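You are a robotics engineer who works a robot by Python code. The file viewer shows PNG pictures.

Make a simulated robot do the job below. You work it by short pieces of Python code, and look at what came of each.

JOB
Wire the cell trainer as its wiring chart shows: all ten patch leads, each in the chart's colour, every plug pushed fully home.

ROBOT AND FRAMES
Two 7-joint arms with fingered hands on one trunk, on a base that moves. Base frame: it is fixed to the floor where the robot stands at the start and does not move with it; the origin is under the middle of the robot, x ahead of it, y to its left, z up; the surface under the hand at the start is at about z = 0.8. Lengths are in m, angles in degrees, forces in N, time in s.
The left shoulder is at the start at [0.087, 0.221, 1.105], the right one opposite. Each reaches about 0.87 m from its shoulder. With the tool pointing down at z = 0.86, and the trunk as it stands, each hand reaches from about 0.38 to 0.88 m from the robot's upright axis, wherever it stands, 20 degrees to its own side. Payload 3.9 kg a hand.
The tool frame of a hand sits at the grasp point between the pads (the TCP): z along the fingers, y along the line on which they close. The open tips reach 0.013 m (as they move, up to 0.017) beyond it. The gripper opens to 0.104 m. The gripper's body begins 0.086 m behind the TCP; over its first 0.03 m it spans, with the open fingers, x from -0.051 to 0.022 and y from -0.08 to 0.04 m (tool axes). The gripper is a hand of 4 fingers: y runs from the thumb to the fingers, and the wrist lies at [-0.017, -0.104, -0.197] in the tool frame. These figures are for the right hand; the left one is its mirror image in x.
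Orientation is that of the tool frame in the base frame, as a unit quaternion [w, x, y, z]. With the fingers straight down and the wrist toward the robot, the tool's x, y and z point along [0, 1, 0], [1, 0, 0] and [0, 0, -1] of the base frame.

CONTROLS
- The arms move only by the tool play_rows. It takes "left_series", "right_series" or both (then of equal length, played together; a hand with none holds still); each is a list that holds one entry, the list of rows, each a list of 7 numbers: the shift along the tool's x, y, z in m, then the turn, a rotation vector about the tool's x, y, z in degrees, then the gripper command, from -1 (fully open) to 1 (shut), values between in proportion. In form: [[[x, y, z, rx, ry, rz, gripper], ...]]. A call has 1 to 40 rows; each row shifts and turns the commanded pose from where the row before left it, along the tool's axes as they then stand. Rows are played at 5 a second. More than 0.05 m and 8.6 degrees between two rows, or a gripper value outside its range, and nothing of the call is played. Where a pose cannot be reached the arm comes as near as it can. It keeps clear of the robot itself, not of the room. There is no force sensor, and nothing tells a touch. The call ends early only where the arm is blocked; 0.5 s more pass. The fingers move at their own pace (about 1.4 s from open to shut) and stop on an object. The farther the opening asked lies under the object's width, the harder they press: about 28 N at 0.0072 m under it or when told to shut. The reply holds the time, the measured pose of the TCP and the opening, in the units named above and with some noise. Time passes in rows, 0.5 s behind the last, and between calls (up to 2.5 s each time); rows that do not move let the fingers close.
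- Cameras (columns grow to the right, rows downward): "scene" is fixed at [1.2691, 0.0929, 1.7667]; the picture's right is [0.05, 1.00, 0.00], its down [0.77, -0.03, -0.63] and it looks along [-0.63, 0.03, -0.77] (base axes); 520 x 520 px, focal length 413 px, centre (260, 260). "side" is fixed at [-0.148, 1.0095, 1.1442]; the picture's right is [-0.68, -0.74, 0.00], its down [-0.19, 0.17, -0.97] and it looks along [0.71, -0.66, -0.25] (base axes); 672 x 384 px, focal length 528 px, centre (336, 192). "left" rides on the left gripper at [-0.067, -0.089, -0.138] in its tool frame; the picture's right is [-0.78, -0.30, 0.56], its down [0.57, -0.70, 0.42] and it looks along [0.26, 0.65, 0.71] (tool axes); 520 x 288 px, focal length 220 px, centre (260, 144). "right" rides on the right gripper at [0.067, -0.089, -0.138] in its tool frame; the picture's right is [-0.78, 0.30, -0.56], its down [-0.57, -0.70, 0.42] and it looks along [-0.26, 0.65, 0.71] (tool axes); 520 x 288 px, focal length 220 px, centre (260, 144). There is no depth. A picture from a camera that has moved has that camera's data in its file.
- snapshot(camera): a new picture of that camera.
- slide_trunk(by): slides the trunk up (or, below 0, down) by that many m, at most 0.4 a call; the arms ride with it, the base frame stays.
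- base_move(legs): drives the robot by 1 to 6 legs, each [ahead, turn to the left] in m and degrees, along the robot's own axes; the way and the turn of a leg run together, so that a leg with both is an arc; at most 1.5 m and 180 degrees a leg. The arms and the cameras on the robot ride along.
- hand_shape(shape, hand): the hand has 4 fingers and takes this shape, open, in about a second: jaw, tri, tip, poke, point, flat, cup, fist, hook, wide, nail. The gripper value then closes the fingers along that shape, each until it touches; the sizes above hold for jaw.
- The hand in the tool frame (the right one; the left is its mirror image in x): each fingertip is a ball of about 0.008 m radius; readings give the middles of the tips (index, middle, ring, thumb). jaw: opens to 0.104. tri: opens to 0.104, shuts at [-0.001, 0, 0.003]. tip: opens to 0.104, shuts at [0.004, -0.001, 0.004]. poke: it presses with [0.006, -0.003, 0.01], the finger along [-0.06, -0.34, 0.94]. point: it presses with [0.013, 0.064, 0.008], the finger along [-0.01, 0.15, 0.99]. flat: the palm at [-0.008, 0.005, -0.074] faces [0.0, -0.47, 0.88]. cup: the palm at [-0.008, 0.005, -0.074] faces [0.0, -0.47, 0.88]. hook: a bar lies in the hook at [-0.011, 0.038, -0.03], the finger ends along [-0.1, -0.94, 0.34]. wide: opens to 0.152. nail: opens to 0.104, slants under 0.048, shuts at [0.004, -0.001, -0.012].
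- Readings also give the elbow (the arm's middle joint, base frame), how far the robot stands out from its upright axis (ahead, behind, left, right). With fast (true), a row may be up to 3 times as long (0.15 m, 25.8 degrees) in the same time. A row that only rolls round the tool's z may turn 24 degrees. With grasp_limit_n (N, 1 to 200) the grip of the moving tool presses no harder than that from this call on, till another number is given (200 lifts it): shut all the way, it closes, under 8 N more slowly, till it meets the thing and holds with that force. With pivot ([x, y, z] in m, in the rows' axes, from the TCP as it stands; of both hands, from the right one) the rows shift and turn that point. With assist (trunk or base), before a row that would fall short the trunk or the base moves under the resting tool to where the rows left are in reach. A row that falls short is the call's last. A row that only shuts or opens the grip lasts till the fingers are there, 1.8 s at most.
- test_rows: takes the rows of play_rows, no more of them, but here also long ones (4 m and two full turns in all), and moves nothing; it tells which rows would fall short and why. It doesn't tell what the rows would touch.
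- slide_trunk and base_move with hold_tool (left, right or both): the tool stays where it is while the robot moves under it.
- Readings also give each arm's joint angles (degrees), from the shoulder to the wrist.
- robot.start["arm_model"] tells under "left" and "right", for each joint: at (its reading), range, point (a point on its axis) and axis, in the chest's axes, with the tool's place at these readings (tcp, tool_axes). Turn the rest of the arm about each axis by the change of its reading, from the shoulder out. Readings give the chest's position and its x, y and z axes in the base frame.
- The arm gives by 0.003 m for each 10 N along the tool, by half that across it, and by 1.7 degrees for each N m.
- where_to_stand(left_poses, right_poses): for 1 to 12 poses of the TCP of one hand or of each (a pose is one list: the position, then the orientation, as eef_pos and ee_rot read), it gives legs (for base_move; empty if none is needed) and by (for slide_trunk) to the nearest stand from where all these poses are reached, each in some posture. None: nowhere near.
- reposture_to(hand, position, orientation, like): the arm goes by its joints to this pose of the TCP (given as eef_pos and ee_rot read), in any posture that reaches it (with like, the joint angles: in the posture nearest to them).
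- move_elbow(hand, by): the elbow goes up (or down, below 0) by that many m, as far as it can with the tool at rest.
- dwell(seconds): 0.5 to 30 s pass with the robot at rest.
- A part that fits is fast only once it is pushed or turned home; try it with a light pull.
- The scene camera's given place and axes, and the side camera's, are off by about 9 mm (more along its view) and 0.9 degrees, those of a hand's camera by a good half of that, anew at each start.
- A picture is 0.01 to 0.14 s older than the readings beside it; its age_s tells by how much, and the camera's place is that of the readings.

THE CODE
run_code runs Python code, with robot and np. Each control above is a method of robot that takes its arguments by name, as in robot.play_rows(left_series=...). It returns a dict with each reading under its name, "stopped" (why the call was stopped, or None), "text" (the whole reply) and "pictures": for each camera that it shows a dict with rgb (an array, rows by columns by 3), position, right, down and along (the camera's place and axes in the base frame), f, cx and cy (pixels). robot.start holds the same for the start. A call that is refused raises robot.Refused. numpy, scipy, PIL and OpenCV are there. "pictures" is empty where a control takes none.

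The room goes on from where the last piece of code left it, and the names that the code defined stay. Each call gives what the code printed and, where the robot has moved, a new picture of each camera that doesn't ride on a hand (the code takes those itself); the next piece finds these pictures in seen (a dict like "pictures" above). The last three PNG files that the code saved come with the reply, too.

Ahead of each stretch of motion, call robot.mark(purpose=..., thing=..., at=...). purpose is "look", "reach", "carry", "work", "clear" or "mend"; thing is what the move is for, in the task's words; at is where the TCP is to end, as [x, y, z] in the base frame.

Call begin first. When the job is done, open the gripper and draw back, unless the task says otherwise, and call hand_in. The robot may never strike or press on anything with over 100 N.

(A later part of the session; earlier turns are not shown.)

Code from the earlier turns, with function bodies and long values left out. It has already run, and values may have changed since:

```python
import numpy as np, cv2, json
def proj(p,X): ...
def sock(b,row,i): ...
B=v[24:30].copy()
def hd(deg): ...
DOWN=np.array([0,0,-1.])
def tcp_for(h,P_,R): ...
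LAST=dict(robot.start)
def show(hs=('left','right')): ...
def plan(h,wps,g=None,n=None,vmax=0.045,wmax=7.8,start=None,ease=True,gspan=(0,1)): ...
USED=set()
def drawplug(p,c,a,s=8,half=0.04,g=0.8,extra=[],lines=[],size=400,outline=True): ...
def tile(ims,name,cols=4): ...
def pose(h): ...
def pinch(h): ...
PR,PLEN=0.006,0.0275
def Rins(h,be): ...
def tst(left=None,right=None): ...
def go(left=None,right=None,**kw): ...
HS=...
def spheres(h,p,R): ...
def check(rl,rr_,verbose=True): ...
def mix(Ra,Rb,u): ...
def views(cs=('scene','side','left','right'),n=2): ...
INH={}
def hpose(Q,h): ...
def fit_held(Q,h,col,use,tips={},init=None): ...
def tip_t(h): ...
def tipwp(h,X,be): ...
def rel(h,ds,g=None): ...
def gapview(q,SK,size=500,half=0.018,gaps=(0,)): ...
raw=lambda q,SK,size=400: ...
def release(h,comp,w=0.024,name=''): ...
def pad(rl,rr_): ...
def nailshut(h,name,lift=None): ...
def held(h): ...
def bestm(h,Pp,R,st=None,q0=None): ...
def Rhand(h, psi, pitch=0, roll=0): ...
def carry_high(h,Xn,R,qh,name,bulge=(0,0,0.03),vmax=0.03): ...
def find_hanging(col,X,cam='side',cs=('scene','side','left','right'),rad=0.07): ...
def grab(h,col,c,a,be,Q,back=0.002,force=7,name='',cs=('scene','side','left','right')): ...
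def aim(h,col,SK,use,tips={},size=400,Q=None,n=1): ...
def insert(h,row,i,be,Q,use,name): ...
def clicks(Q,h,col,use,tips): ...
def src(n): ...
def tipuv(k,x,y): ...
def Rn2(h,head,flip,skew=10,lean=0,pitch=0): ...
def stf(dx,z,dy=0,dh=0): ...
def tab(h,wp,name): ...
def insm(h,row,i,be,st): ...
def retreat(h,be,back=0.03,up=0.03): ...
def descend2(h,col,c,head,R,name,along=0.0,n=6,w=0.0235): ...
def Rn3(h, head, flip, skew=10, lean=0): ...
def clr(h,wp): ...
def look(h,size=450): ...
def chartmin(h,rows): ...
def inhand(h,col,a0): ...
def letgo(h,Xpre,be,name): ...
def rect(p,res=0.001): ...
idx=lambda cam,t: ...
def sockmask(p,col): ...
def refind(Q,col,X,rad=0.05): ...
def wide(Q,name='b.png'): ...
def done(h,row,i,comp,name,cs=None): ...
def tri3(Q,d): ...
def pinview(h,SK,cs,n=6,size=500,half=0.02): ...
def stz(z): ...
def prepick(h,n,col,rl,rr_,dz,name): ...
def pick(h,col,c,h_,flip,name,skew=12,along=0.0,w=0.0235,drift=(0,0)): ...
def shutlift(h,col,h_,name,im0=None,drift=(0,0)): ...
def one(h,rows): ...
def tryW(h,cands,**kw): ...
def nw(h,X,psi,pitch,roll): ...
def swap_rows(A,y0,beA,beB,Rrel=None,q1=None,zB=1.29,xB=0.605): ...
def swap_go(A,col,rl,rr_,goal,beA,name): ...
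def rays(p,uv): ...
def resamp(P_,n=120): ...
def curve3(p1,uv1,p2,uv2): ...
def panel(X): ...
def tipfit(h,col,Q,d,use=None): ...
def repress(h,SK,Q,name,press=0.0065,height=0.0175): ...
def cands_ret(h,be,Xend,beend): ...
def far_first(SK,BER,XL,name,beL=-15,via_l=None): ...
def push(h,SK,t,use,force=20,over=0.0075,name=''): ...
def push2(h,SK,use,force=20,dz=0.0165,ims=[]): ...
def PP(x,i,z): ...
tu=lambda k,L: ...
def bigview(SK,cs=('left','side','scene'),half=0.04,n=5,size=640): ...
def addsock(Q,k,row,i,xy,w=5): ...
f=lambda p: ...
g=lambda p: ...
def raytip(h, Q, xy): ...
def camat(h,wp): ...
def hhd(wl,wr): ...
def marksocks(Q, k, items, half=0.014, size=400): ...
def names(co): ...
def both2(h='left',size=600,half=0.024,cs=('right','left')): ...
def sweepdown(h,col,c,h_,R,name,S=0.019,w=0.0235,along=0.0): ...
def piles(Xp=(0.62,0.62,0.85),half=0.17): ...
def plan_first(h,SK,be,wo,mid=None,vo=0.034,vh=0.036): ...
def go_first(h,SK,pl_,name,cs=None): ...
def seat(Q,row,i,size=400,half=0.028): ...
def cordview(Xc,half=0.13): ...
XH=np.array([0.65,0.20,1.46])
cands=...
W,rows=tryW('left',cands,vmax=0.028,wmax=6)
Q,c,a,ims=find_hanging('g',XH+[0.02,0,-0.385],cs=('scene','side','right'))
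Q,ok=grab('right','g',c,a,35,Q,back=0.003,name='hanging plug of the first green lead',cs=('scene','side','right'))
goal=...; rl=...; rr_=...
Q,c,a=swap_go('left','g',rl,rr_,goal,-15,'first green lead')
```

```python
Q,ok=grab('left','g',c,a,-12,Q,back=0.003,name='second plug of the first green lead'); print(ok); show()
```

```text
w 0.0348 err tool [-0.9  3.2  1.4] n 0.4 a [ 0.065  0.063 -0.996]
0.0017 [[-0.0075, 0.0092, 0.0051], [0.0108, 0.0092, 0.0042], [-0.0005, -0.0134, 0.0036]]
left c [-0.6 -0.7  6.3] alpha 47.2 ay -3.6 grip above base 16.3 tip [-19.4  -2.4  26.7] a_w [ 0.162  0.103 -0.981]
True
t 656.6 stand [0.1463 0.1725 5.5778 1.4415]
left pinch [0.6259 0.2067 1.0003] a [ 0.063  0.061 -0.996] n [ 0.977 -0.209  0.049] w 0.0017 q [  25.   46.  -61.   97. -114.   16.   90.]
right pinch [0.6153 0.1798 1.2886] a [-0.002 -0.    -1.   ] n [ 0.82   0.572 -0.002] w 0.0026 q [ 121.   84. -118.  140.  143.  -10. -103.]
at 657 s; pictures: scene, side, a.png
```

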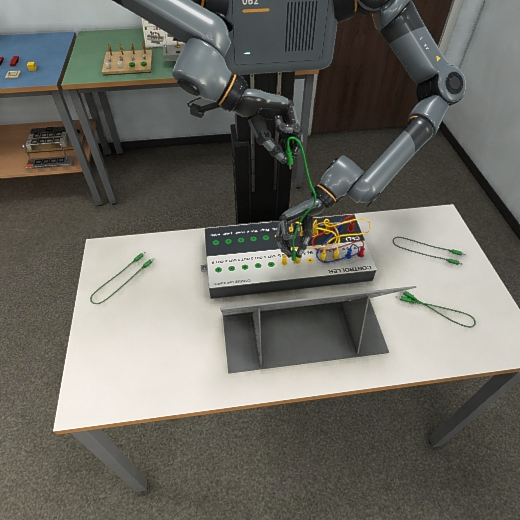

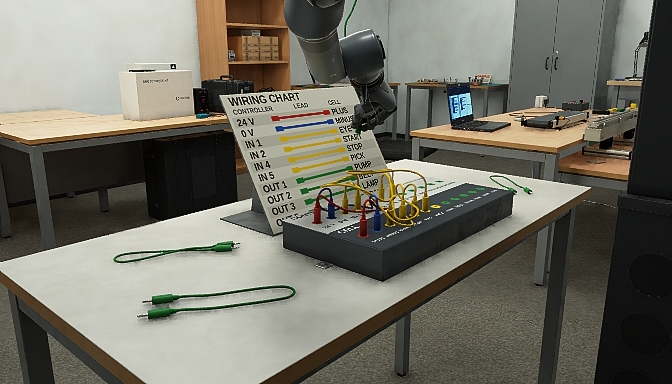

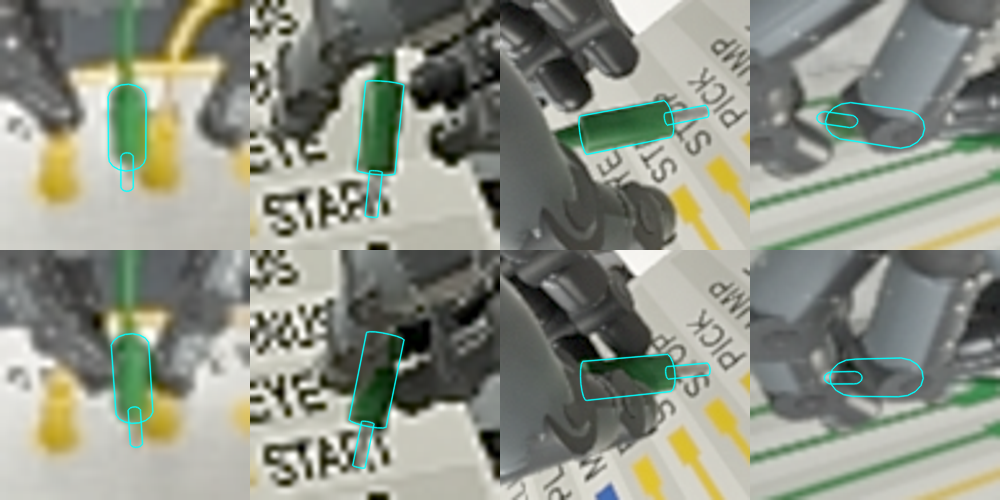

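```python
def plugclr(h,wp_):
    X=spheres(h,tcp_for(h,*wp_),wp_[1]); out=[]
    for r_,i in USED:
        S_=sock(B,r_,i); zz=np.clip(X[:,2],S_[2],S_[2]+0.038); d_=np.sqrt(((X[:,:2]-S_[:2])**2).sum(1)+(X[:,2]-zz)**2)-HS[:,3]-0.005; out.append((round(float(d_.min()),3),int(d_.argmin()),(r_,i)))
    return sorted(out)[:3]
SK=sock(B,0,7); print(SK,sorted(USED))
for be in (0,10,20,30):
    w_=tipwp('left',SK+[0,0,-0.014],be); print(be,plugclr('left',w_),bestm('left',*w_),camat('left',w_)['position'].round(3))
for X_,be in (((0.45,0.02,1.0),20),((0.46,0.0,1.0),25)):
    w_=(np.array(X_),Rins('right',be)); q=camat('right',w_); d=SK-q['position']; print(proj(q,SK).round(),np.degrees(np.arctan2(d[1],d[0])).round(),np.linalg.norm(d).round(2),hhd(tipwp('left',SK,15),w_))
```

```text
[0.5381 0.1615 0.8551] [(0, 0), (0, 1), (0, 2), (0, 3), (0, 5), (0, 6), (1, 0), (1, 1), (1, 2), (1, 3), (1, 4), (1, 5)]
0 [(-0.002, 3, (0, 6)), (0.018, 3, (0, 5)), (0.021, 8, (1, 4))] ([3, 27, -56, 81, -118, 6, 81], 46) [0.391 0.253 0.924]
10 [(0.004, 3, (0, 6)), (0.026, 3, (0, 5)), (0.035, 8, (1, 5))] ([14, 29, -80, 82, -62, -23, 45], 52) [0.377 0.226 0.924]
20 [(0.011, 3, (0, 6)), (0.034, 3, (0, 5)), (0.044, 4, (1, 5))] ([11, 25, -80, 81, -59, -33, 44], 48) [0.368 0.197 0.924]
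30 [(0.015, 0, (0, 6)), (0.042, 3, (0, 5)), (0.052, 4, (1, 5))] ([6, 20, -76, 78, -60, -41, 43], 43) [0.365 0.167 0.924]
[207. 165.] 54.0 0.39 0.05280223527505651
[211. 163.] 60.0 0.4 0.06648327753976628
at 657 s; pictures: none, as the robot has not moved
```

```python
BEL=20
wo=[(np.array([0.57,0.08,1.17]),Rins('right',30)),(np.array([0.47,0.0,1.01]),Rins('right',20))]
mid=[[0.58,0.18,0.955]]
pl_=plan_first('left',SK,BEL,wo,mid=mid,vo=0.036)
Q=go_first('left',SK,pl_,'green plug to OUT 1',cs=('left','right','side','scene'))
```

```text
rows 14 hand-hand min 0.034 env min 0.018 tcp dist 0.185..0.278 end 0.212
[0.28 0.26 0.24 0.23 0.21 0.2  0.19 0.19 0.19 0.19 0.19 0.2  0.21 0.21] ok
t 660.2 stand [0.1465 0.172  5.5778 1.4426]
left pinch [0.5388 0.1589 0.8926] a [-0.063 -0.089 -0.994] n [ 0.937  0.337 -0.089] w 0.0017 q [ -22.    4.  -31.   89. -157.   14.   92.]
right pinch [ 0.4698 -0.001   1.0092] a [ 0.001  0.    -1.   ] n [0.941 0.339 0.001] w 0.0026 q [ -24.   88.  -30.  132.  154.   -9. -174.]
at 665 s; pictures: scene, side, a.png
```

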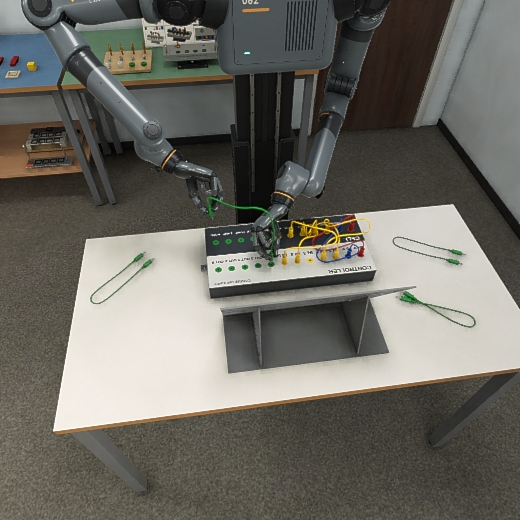

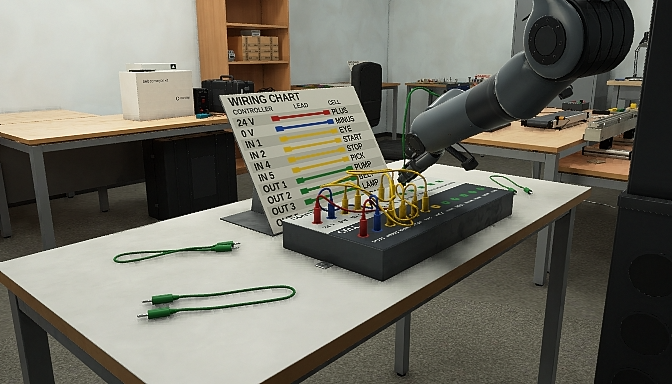

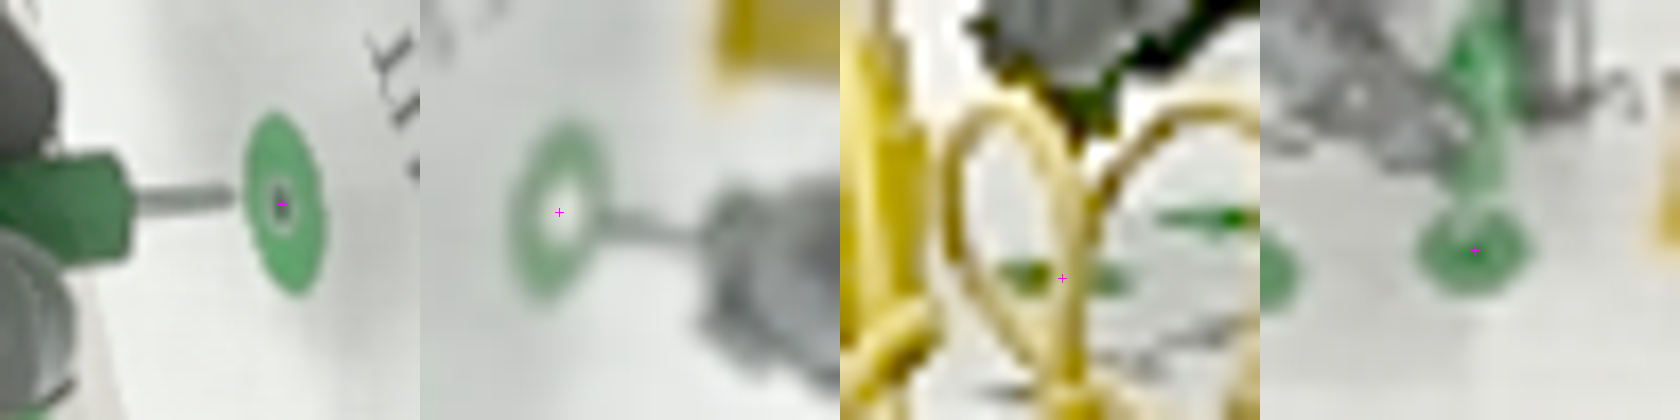

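```python
print(np.array([j['range'] for j in robot.start['arm_model']['left']['joints']]) if 'joints' in robot.start['arm_model']['left'] else robot.start['arm_model']['left'])
addsock(Q,'left',0,7,(283,205)); addsock(Q,'right',0,7,(560,211))
c,a,t=tipfit('left','g',Q,{'left':(232,197),'right':(603,224)},['left','right'])
print(tst(rel('left',[[0,0,-0.013],[0,0,-0.013]]),None))
```

```text
{'at': [53.63, 70.62, -9.33, 123.53, 75.02, -107.15, 50.29], 'range': [[-66.0, 170.0], [-23.0, 147.0], [-147.0, 147.0], [2.0, 144.0], [-164.0, 164.0], [-115.0, 115.0], [-172.0, 172.0]], 'point': [[0.0698, 0.1535, 0.0001], [0.0863, 0.2205, 0.0081], [0.128, 0.2961, -0.0006], [0.2456, 0.4635, -0.0013], [0.3027, 0.4, 0.0728], [0.4124, 0.2689, 0.241], [0.4455, 0.2689, 0.1971]], 'axis': [[0.0001, -0.9553, -0.2956], [0.5928, -0.238, 0.7694], [-0.4798, -0.8717, 0.1001], [0.5421, -0.3842, -0.7473], [-0.31, 0.7352, -0.6028], [-0.6144, -0.6388, -0.4631], [-0.6019, 0.0, 0.7985]], 'slides': [False, False, False, False, False, False, False], 'tcp': [0.5168, 0.2521, 0.0445], 'tool_axes': [[0.0001, 1.0, 0.0001], [1.0, -0.0001, 0.0002], [0.0002, 0.0001, -1.0]]}
reg left 12 [ 0.6  0.2 -1.6] [ 0.05  0.01 -0.01] rms 0.09
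reg right 16 [-1.3 -0.5  0. ] [0.01 0.02 0.07] rms 0.06
left c [-1.1 -0.9  5. ] alpha 48.9 ay -2.9 grip above base 15.7 tip [-19.4  -2.4  25.9] a_w [ 0.033  0.001 -0.999]
tip - socket [-0.1 -1.3  5.5] by tips alone [-0.2 -1.3  5.6] [ 0.01 -0.01  0.02  0.01]
ok
at 665 s; pictures: scene, side, b.png
```

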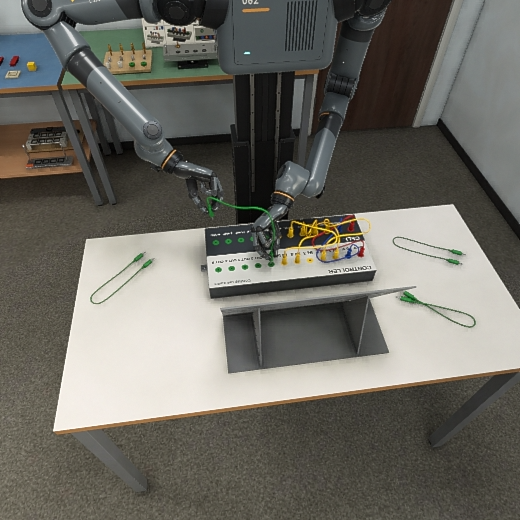

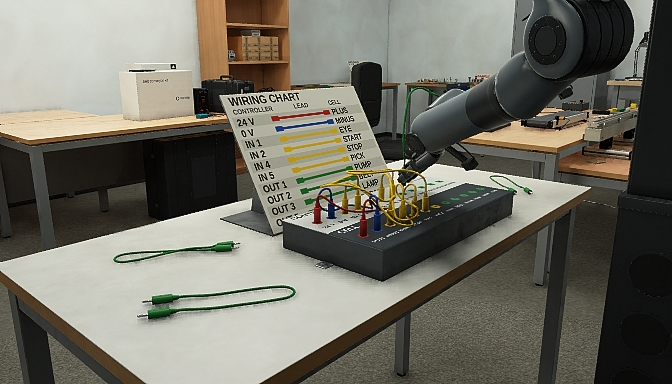

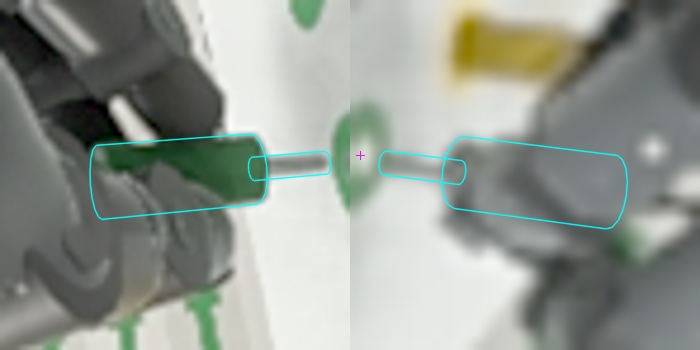

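```python
Q,comp=push('left',SK,t,['left','right'],name='green plug into OUT 1'); print(comp)
tp,R=hpose(Q,'left'); print((tp+R@tip_t('left')-SK)*1000); show(); print(robot.start['arm_model']['right']['range'])
```

```text
finger shift 0.0021
tip by hand pose [-0.9 -0.5 -4.1]
NOT ENTERED
None
[-0.903  -0.4642 -4.0773]
t 665.9 stand [0.1463 0.172  5.5778 1.4429]
left pinch [0.539  0.1599 0.8818] a [-0.062 -0.088 -0.994] n [ 0.937  0.337 -0.088] w 0.0017 q [ -22.    3.  -31.   86. -152.   12.   87.]
right pinch [ 0.4694 -0.001   1.0092] a [ 0.001  0.    -1.   ] n [0.941 0.339 0.001] w 0.0019 q [ -24.   88.  -30.  132.  154.   -9. -174.]
[[-66.0, 170.0], [-23.0, 147.0], [-147.0, 147.0], [2.0, 144.0], [-164.0, 164.0], [-115.0, 115.0], [-172.0, 172.0]]
at 666 s; pictures: scene, side, a.png
```

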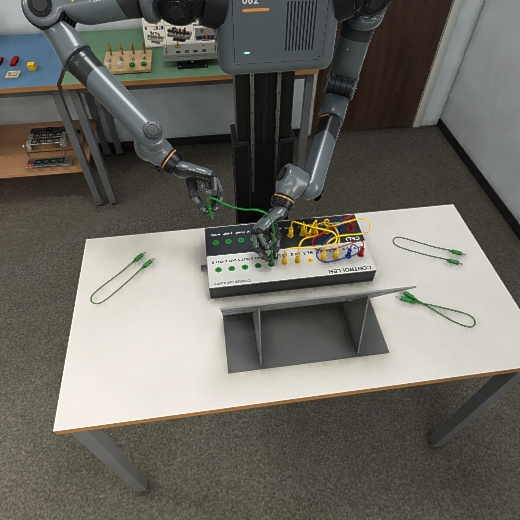

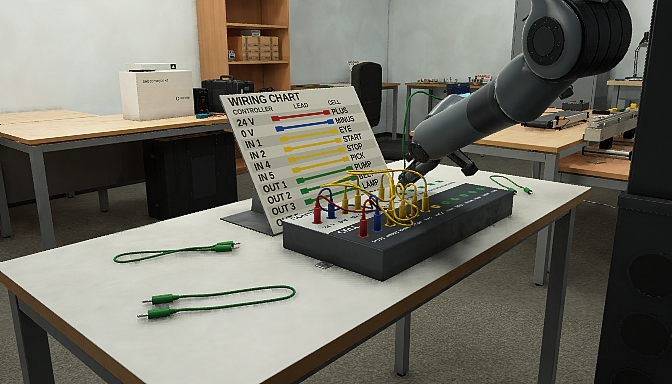

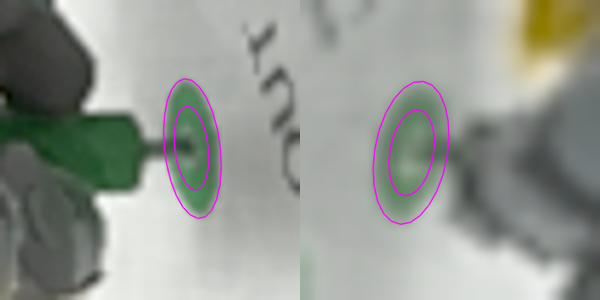

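```python
Q,comp=push2('left',SK,['left','right']); print(comp)
tp,R=hpose(Q,'left'); print((tp+R@tip_t('left')-SK)*1000)
```

```text
[[-0.0067, 0.0086, 0.0038], [0.0108, 0.0092, 0.0042], [0.0018, -0.0108, 0.0027]]
moved [ -0.9   0.9 -10.4] of 0.0165
0.006095593824950993
[ -0.2366  -0.5888 -15.1874]
at 668 s; pictures: scene, side, a.png
```

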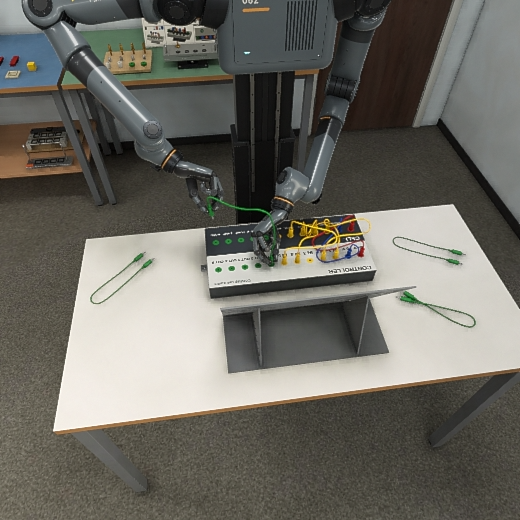

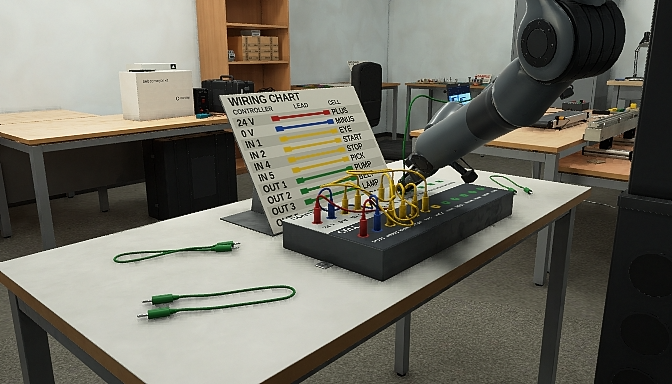

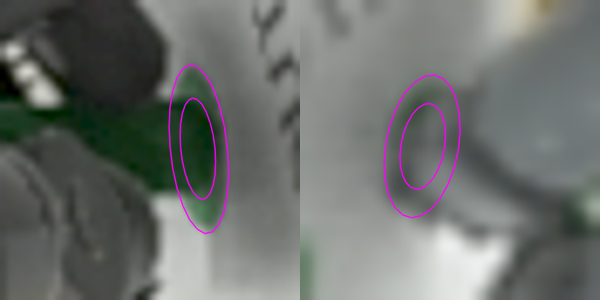

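```python
def fin(h,row,i,comp,name,w=0.024):
    release(h,comp,w=w,name=name); USED.add((row,i)); Q=views((h,),n=4); S_=sock(B,row,i)
    tile([gapview(Q[h],S_,500),raw(Q[h],S_,500),drawplug(Q[h],S_+[0,0,PLEN/2],DOWN,half=0.026,g=0.55,size=500)],'a.png'); show(); return Q
Q=fin('left',0,7,comp,'green plug in OUT 1')
```

```text
rose [ 1.9  0.7 -0.2] 0.0248
t 669.6 stand [0.1457 0.1715 5.5778 1.4428]
left pinch [0.54   0.1614 0.8712] a [-0.064 -0.089 -0.994] n [ 0.937  0.337 -0.09 ] w 0.0248 q [ -21.    3.  -31.   83. -147.   10.   82.]
right pinch [ 0.4697 -0.0012  1.0094] a [ 0.001 -0.002 -1.   ] n [0.941 0.34  0.   ] w 0.0019 q [ -24.   88.  -30.  132.  154.   -9. -174.]
at 670 s; pictures: scene, side, a.png
```

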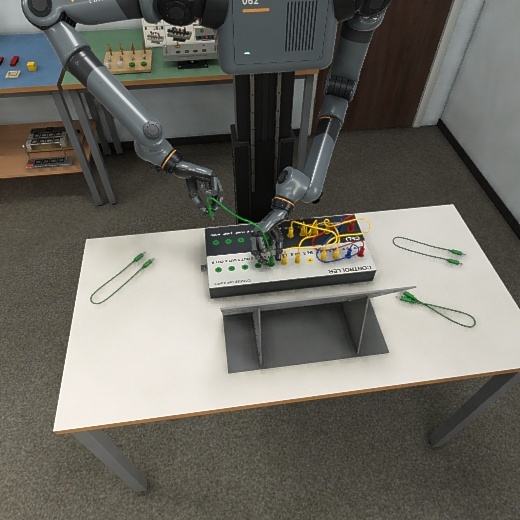

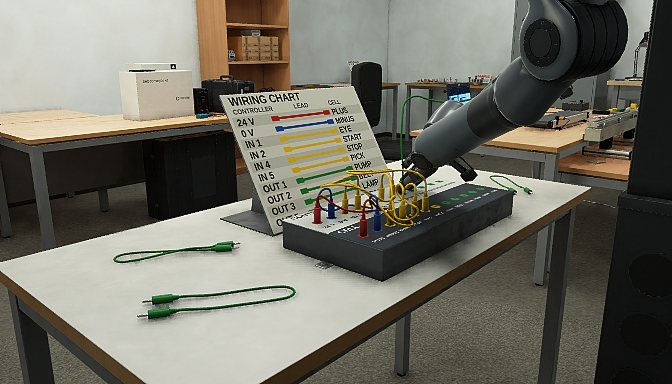

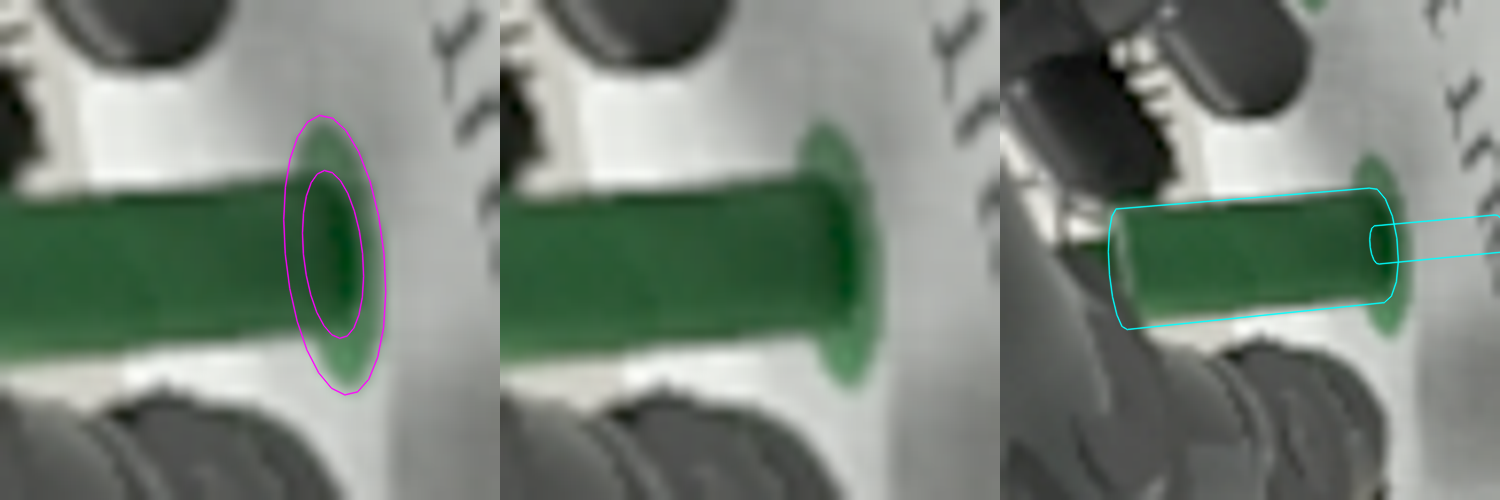

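```python
SK=sock(B,1,9); BER=35; print(SK)
P_=pinch('left'); R=pose('left')[1]; n_=hd(BEL)
for XE,be in (([0.47,0.27,1.05],-25),([0.47,0.25,1.05],-30),([0.48,0.25,1.03],-20)):
    w_=(np.array(XE),Rins('left',be)); q=camat('left',w_); d=SK-q['position']; print(proj(q,SK).round(),np.degrees(np.arctan2(d[1],d[0])).round(),np.linalg.norm(d).round(2),hhd(w_,tipwp('right',SK+[0,0,0.1],BER)),bestm('left',*w_))
RE=Rins('left',-25)
Wl=[(P_-n_*0.012+[0,0,0.016],R),(P_-n_*0.035+[0,0,0.06],R),(P_-n_*0.05+[0,0.02,0.13],mix(R,RE,0.3)),(np.array([0.47,0.27,1.05]),RE)]
Wr=[tipwp('right',[0.47,0.05,0.985],30),tipwp('right',[0.462,0.095,0.965],BER)]
rl=plan('left',Wl,vmax=0.026,wmax=6); rr_=plan('right',Wr,n=len(rl)-4); rr_=[[0,0,0,0,0,0,1.0]]*4+rr_
print(check(rl,rr_)[:2],tst(rl,rr_))
for be in (25,35,45): print(be,bestm('right',*tipwp('right',SK+[0,0,-0.014],be)))
```

```text
[0.4402 0.0759 0.8551]
[328.  97.] -78.0 0.42 0.10076345023502162 ([-28, 33, -16, 120, -102, 57, 41], 24)
[333. 107.] -80.0 0.41 0.08583819411564172 ([-26, 28, -16, 118, -105, 64, 40], 26)
[327.  84.] -77.0 0.39 0.07563053752058543 ([-27, 30, -20, 117, -107, 51, 44], 27)
rows 13 hand-hand min 0.006 env min 0.009 tcp dist 0.152..0.214 end 0.189
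(np.float64(0.005884112575898957), np.float64(0.009188604785345573)) ok
25 ([-24, 48, -44, 117, 54, -24, -108], 27)
35 ([-16, 54, -48, 116, 68, -27, -119], 28)
45 ([-11, 55, -48, 114, 79, -35, -131], 30)
at 670 s; pictures: scene, side
```

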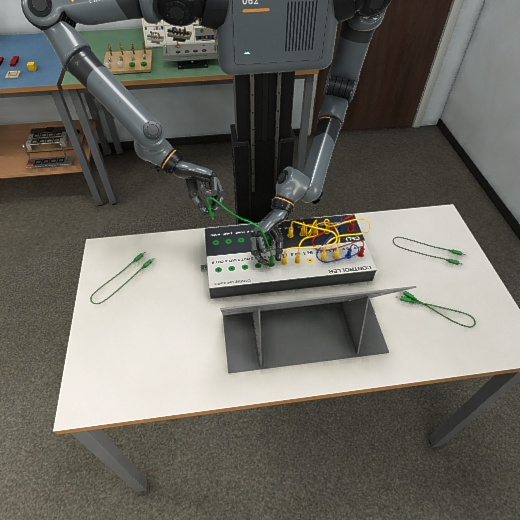

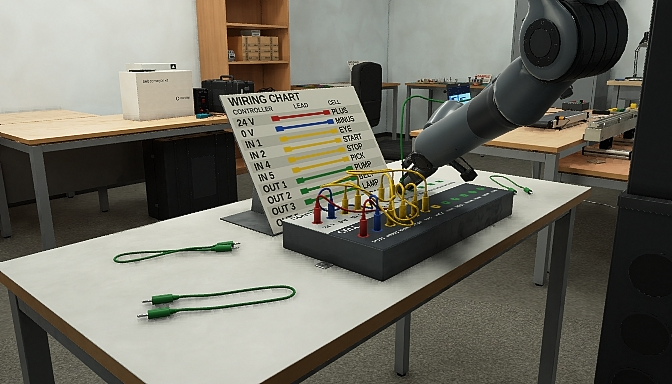

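```python
RE=Rins('left',-15)
Wl=[(P_-n_*0.012+[0,0,0.016],R),(P_-n_*0.035+[0,0.003,0.06],R),(P_-n_*0.045+[0,0.04,0.13],mix(R,RE,0.4)),(np.array([0.45,0.27,1.04]),RE)]
Wr=[tipwp('right',[0.468,0.04,0.98],28),tipwp('right',[0.455,0.085,0.955],BER)]
rl=plan('left',Wl,vmax=0.028,wmax=6); rr_=[[0,0,0,0,0,0,1.0]]*7+plan('right',Wr,vmax=0.024); rl,rr_=pad(rl,rr_)
hh,env,dd=check(rl,rr_); s_=tst(rl,rr_); print(s_)
if hh>0.025 and s_=='ok':
    robot.mark(purpose='carry',thing='green plug to PUMP',at=tcp_for('right',*Wr[-1]).tolist())
    r=go(rl,rr_); show(); Q=cordview([0.50,0.12,0.92])
```

```text
rows 13 hand-hand min 0.015 env min 0.010 tcp dist 0.173..0.223 end 0.197
ok
at 670 s; pictures: scene, side
```

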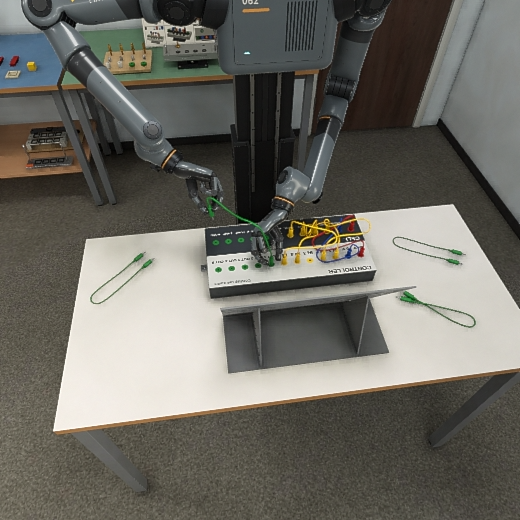

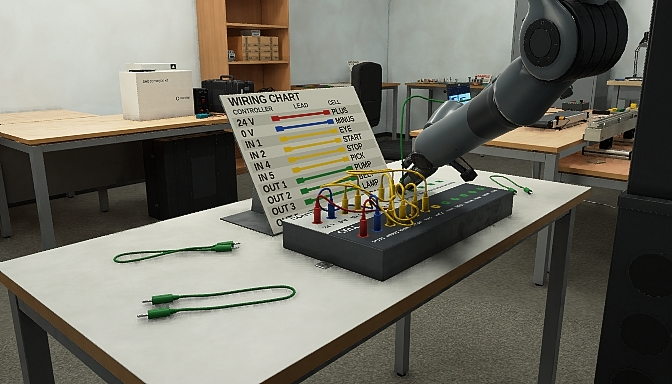

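```python
Wl=[(P_-n_*0.012+[0,0.002,0.016],R),(P_-n_*0.03+[0,0.014,0.06],R),(P_-n_*0.04+[0,0.06,0.12],mix(R,RE,0.4)),(np.array([0.45,0.275,1.04]),RE)]
rl=plan('left',Wl,vmax=0.028,wmax=6); rr_=[[0,0,0,0,0,0,1.0]]*7+plan('right',Wr,vmax=0.024); rl,rr_=pad(rl,rr_)
hh,env,dd=check(rl,rr_); s_=tst(rl,rr_); print(s_)
if hh>0.022 and s_=='ok':
    robot.mark(purpose='carry',thing='green plug to PUMP',at=tcp_for('right',*Wr[-1]).tolist())
    r=go(rl,rr_); show(); Q=cordview([0.50,0.12,0.92])
```

```text
rows 13 hand-hand min 0.032 env min 0.010 tcp dist 0.190..0.236 end 0.202
ok
t 673.3 stand [0.147  0.1721 5.5778 1.439 ]
left pinch [0.448  0.2757 1.0412] a [ 0.002 -0.003 -1.   ] n [ 0.966 -0.259  0.002] w 0.0246 q [-30.  50. -26. 125. -98.  31.  49.]
right pinch [0.4536 0.0871 0.9836] a [-0.082 -0.156 -0.984] n [ 0.808  0.568 -0.158] w 0.0018 q [  68.   73. -122.  135.  147.   11. -153.]
at 673 s; pictures: scene, side, a.png, b.png
```

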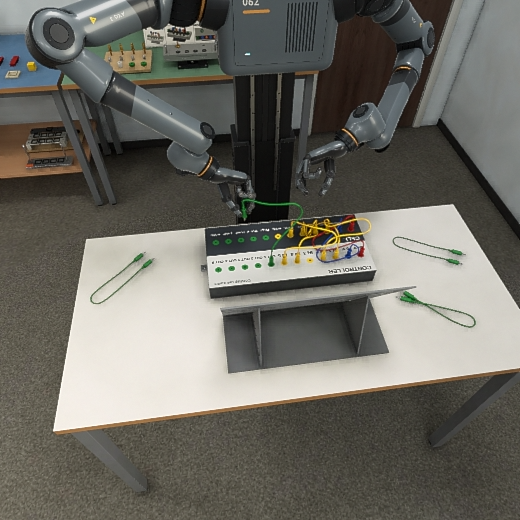

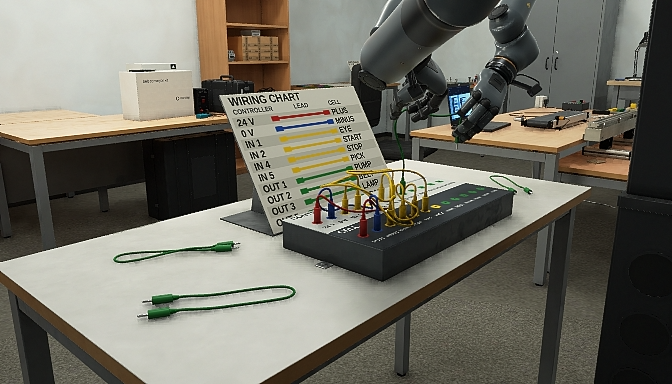

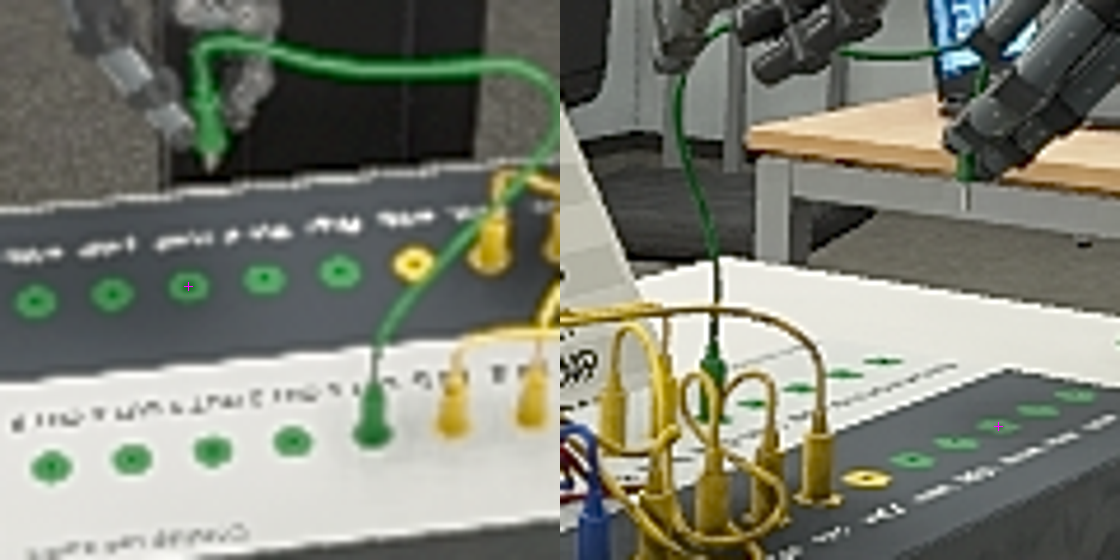

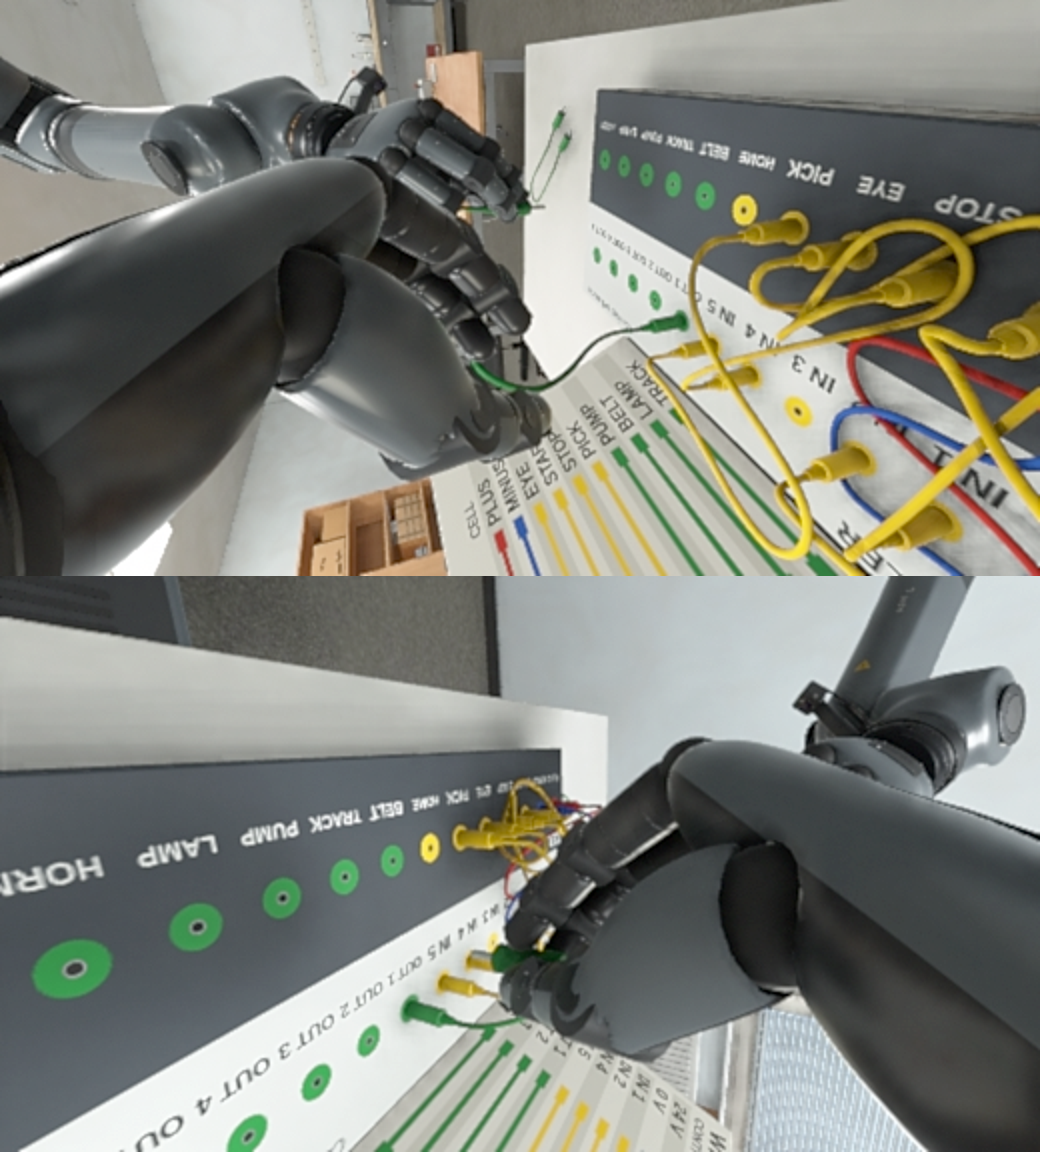

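```python
print(INH['right']); c,a=fit_held(Q,'right','g',['right','left','side','scene'],init=INH['right']); print(np.array(LAST['right_fingertips']))
tile([drawplug(Q[k],c,a,half=0.035,g=0.6,size=400) for k in ('right','left','side','scene')],'a.png')
```

```text
(array([-0.0014, -0.    ,  0.0067]), array([0.6227, 0.0771, 0.7786]))
right c [-2.2  0.   6.2] alpha 53.0 ay 4.0 grip above base 15.3 tip [14.5  2.  28.3] a_w [ 0.032  0.014 -0.999]
[[ 0.0067  0.0091  0.0038]
 [-0.0109  0.0077  0.0044]
 [-0.0291 -0.0046 -0.065 ]
 [-0.0002 -0.013   0.0031]]
at 673 s; pictures: a.png
```

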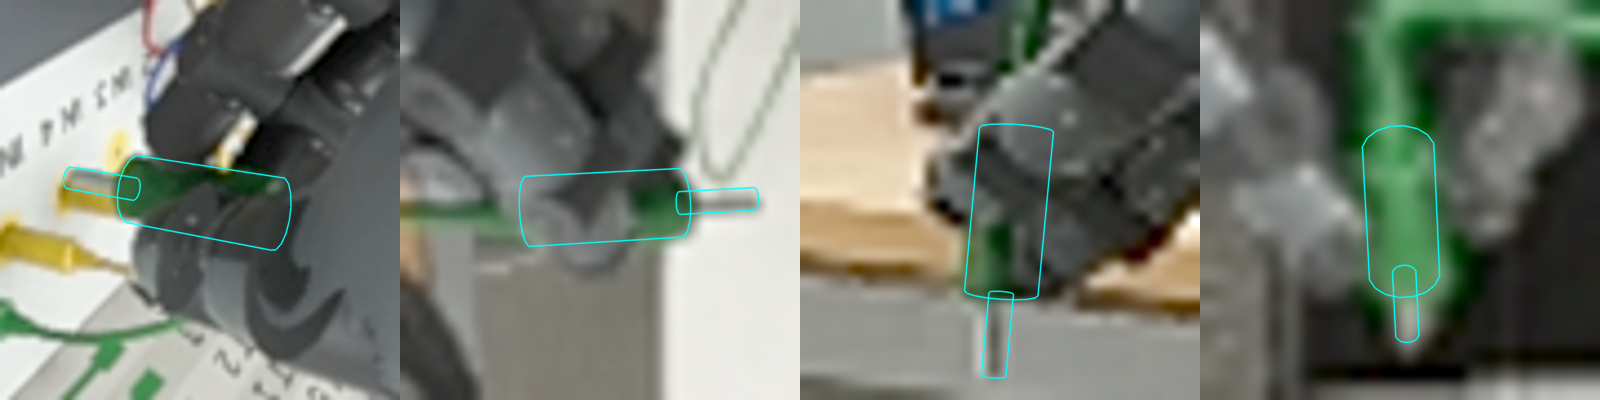

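```python
def lower(h,SK,be,name,cs,pre=(),start=None,vmax=0.022):
    W=[tipwp(h,np.array(p_),be) for p_ in pre]+[tipwp(h,SK+[0.003,0.002,0.05],be),tipwp(h,SK+[0,0,0.025],be),tipwp(h,SK+[0,0,0.005],be)]
    rows=plan(h,W,vmax=vmax,start=start); print(check(*((rows,[]) if h=='left' else ([],rows)))[:2])
    robot.mark(purpose='carry',thing=name,at=tcp_for(h,*W[-1]).tolist()); r=go(**{h:rows}); show()
    return pinview(h,SK,cs,n=3,size=1680//len(cs),half=0.022)
Q=lower('right',SK,BER,'green plug to PUMP',('right','left','side'),start=hpose(Q,'right'))
```

```text
rows 6 hand-hand min 0.086 env min 0.016 tcp dist 0.208..0.255 end 0.255
(np.float64(0.0862774296172722), np.float64(0.01584757247397652))
t 674.9 stand [0.1474 0.1722 5.5778 1.4456]
left pinch [0.4477 0.2752 1.0414] a [ 0.002 -0.003 -1.   ] n [ 0.966 -0.259  0.003] w 0.0246 q [-30.  50. -27. 124. -98.  31.  47.]
right pinch [0.4392 0.0746 0.8912] a [-0.114 -0.169 -0.979] n [ 0.806  0.561 -0.191] w 0.0018 q [  47.   64. -113.  119.  128.   10. -142.]
at 675 s; pictures: scene, side, a.png
```

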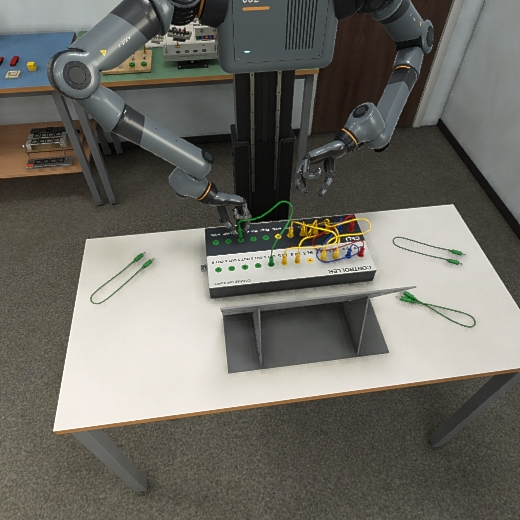

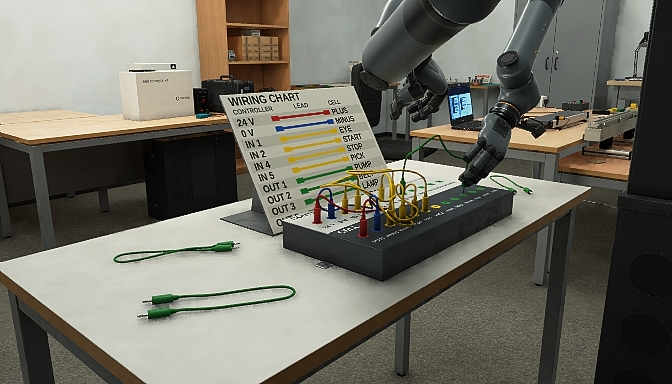

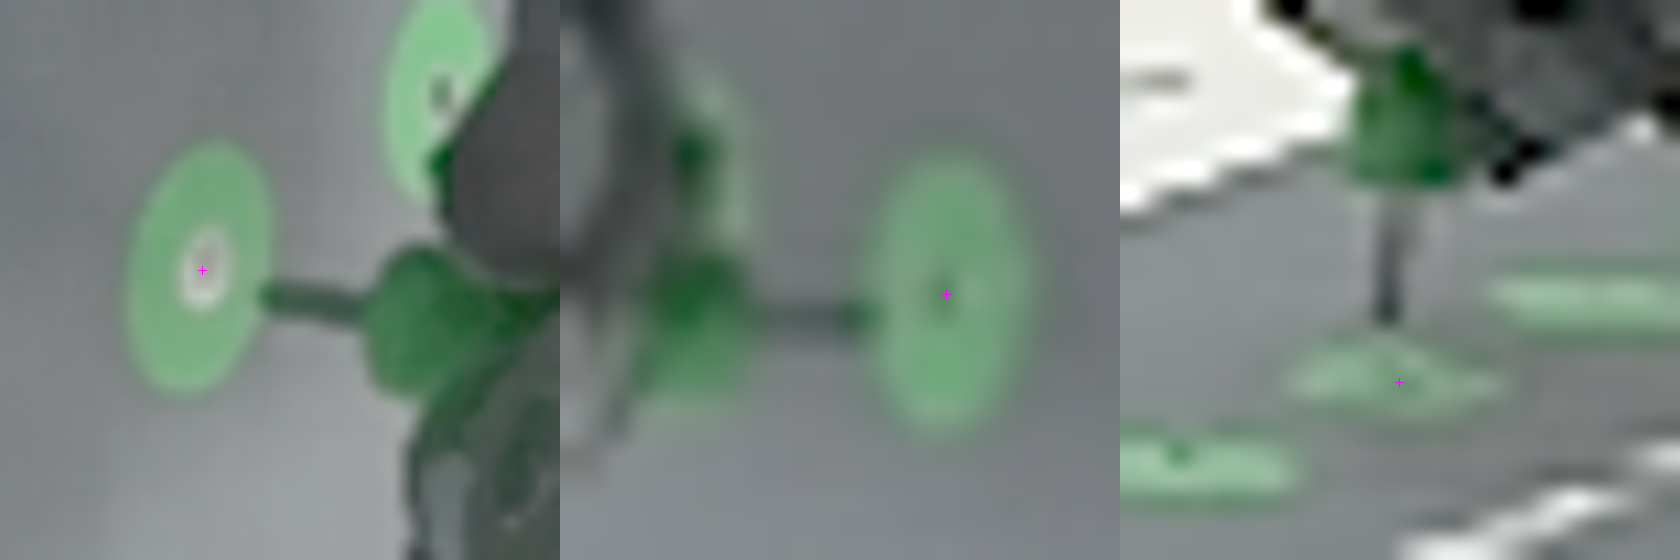

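```python
addsock(Q,'right',1,9,(203,268)); addsock(Q,'left',1,9,(945,293))
c,a,t=tipfit('right','g',Q,{'right':(265,297),'left':(882,318),'side':(1386,327)},['right','left','side'])
if np.linalg.norm((t-SK)[:2])<0.0028 and -a[2]>0.997:
    Q,comp=push('right',SK,t,['right','left'],name='green plug into PUMP'); print(comp)
    tp,R=hpose(Q,'right'); print((tp+R@tip_t('right')-SK)*1000)
```

```text
reg right 8 [-0.6 -0.6 -0.8] [0.03 0.   0.02] rms 0.11
reg left 12 [-0.5 -1.2 -0.5] [ 0.02  0.01 -0.03] rms 0.04
right c [-2.1  0.   7.1] alpha 57.0 ay 6.3 grip above base 16.6 tip [12.9  3.1 30.3] a_w [ 0.034  0.072 -0.997]
tip - socket [1.6 0.3 5.4] by tips alone [1.6 0.4 5.4] [-0.06 -0.07  0.01  0.12 -0.   -0.15]
at 675 s; pictures: b.png
```

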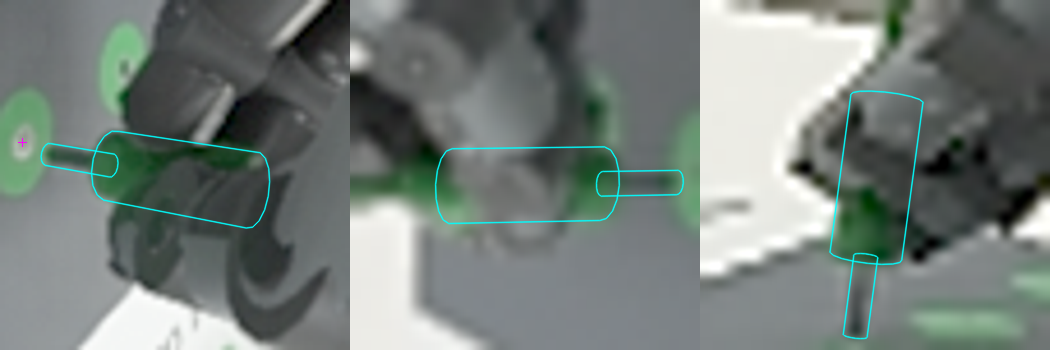

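```python
Q,comp=push('right',SK,t,['right','left'],name='green plug into PUMP'); print(comp)
tp,R=hpose(Q,'right'); print((tp+R@tip_t('right')-SK)*1000)
```

```text
finger shift 0.0008
tip by hand pose [-0.3  0.3 -3.9]
[[0.0069, 0.0045, 0.0032], [-0.011, 0.0077, 0.0052], [-0.001, -0.0104, 0.0027]]
moved [ -1.9   2.2 -11. ] of 0.0165
0.005547072404867556
[ -0.9623   1.906  -15.0846]
at 678 s; pictures: scene, side, a.png
```

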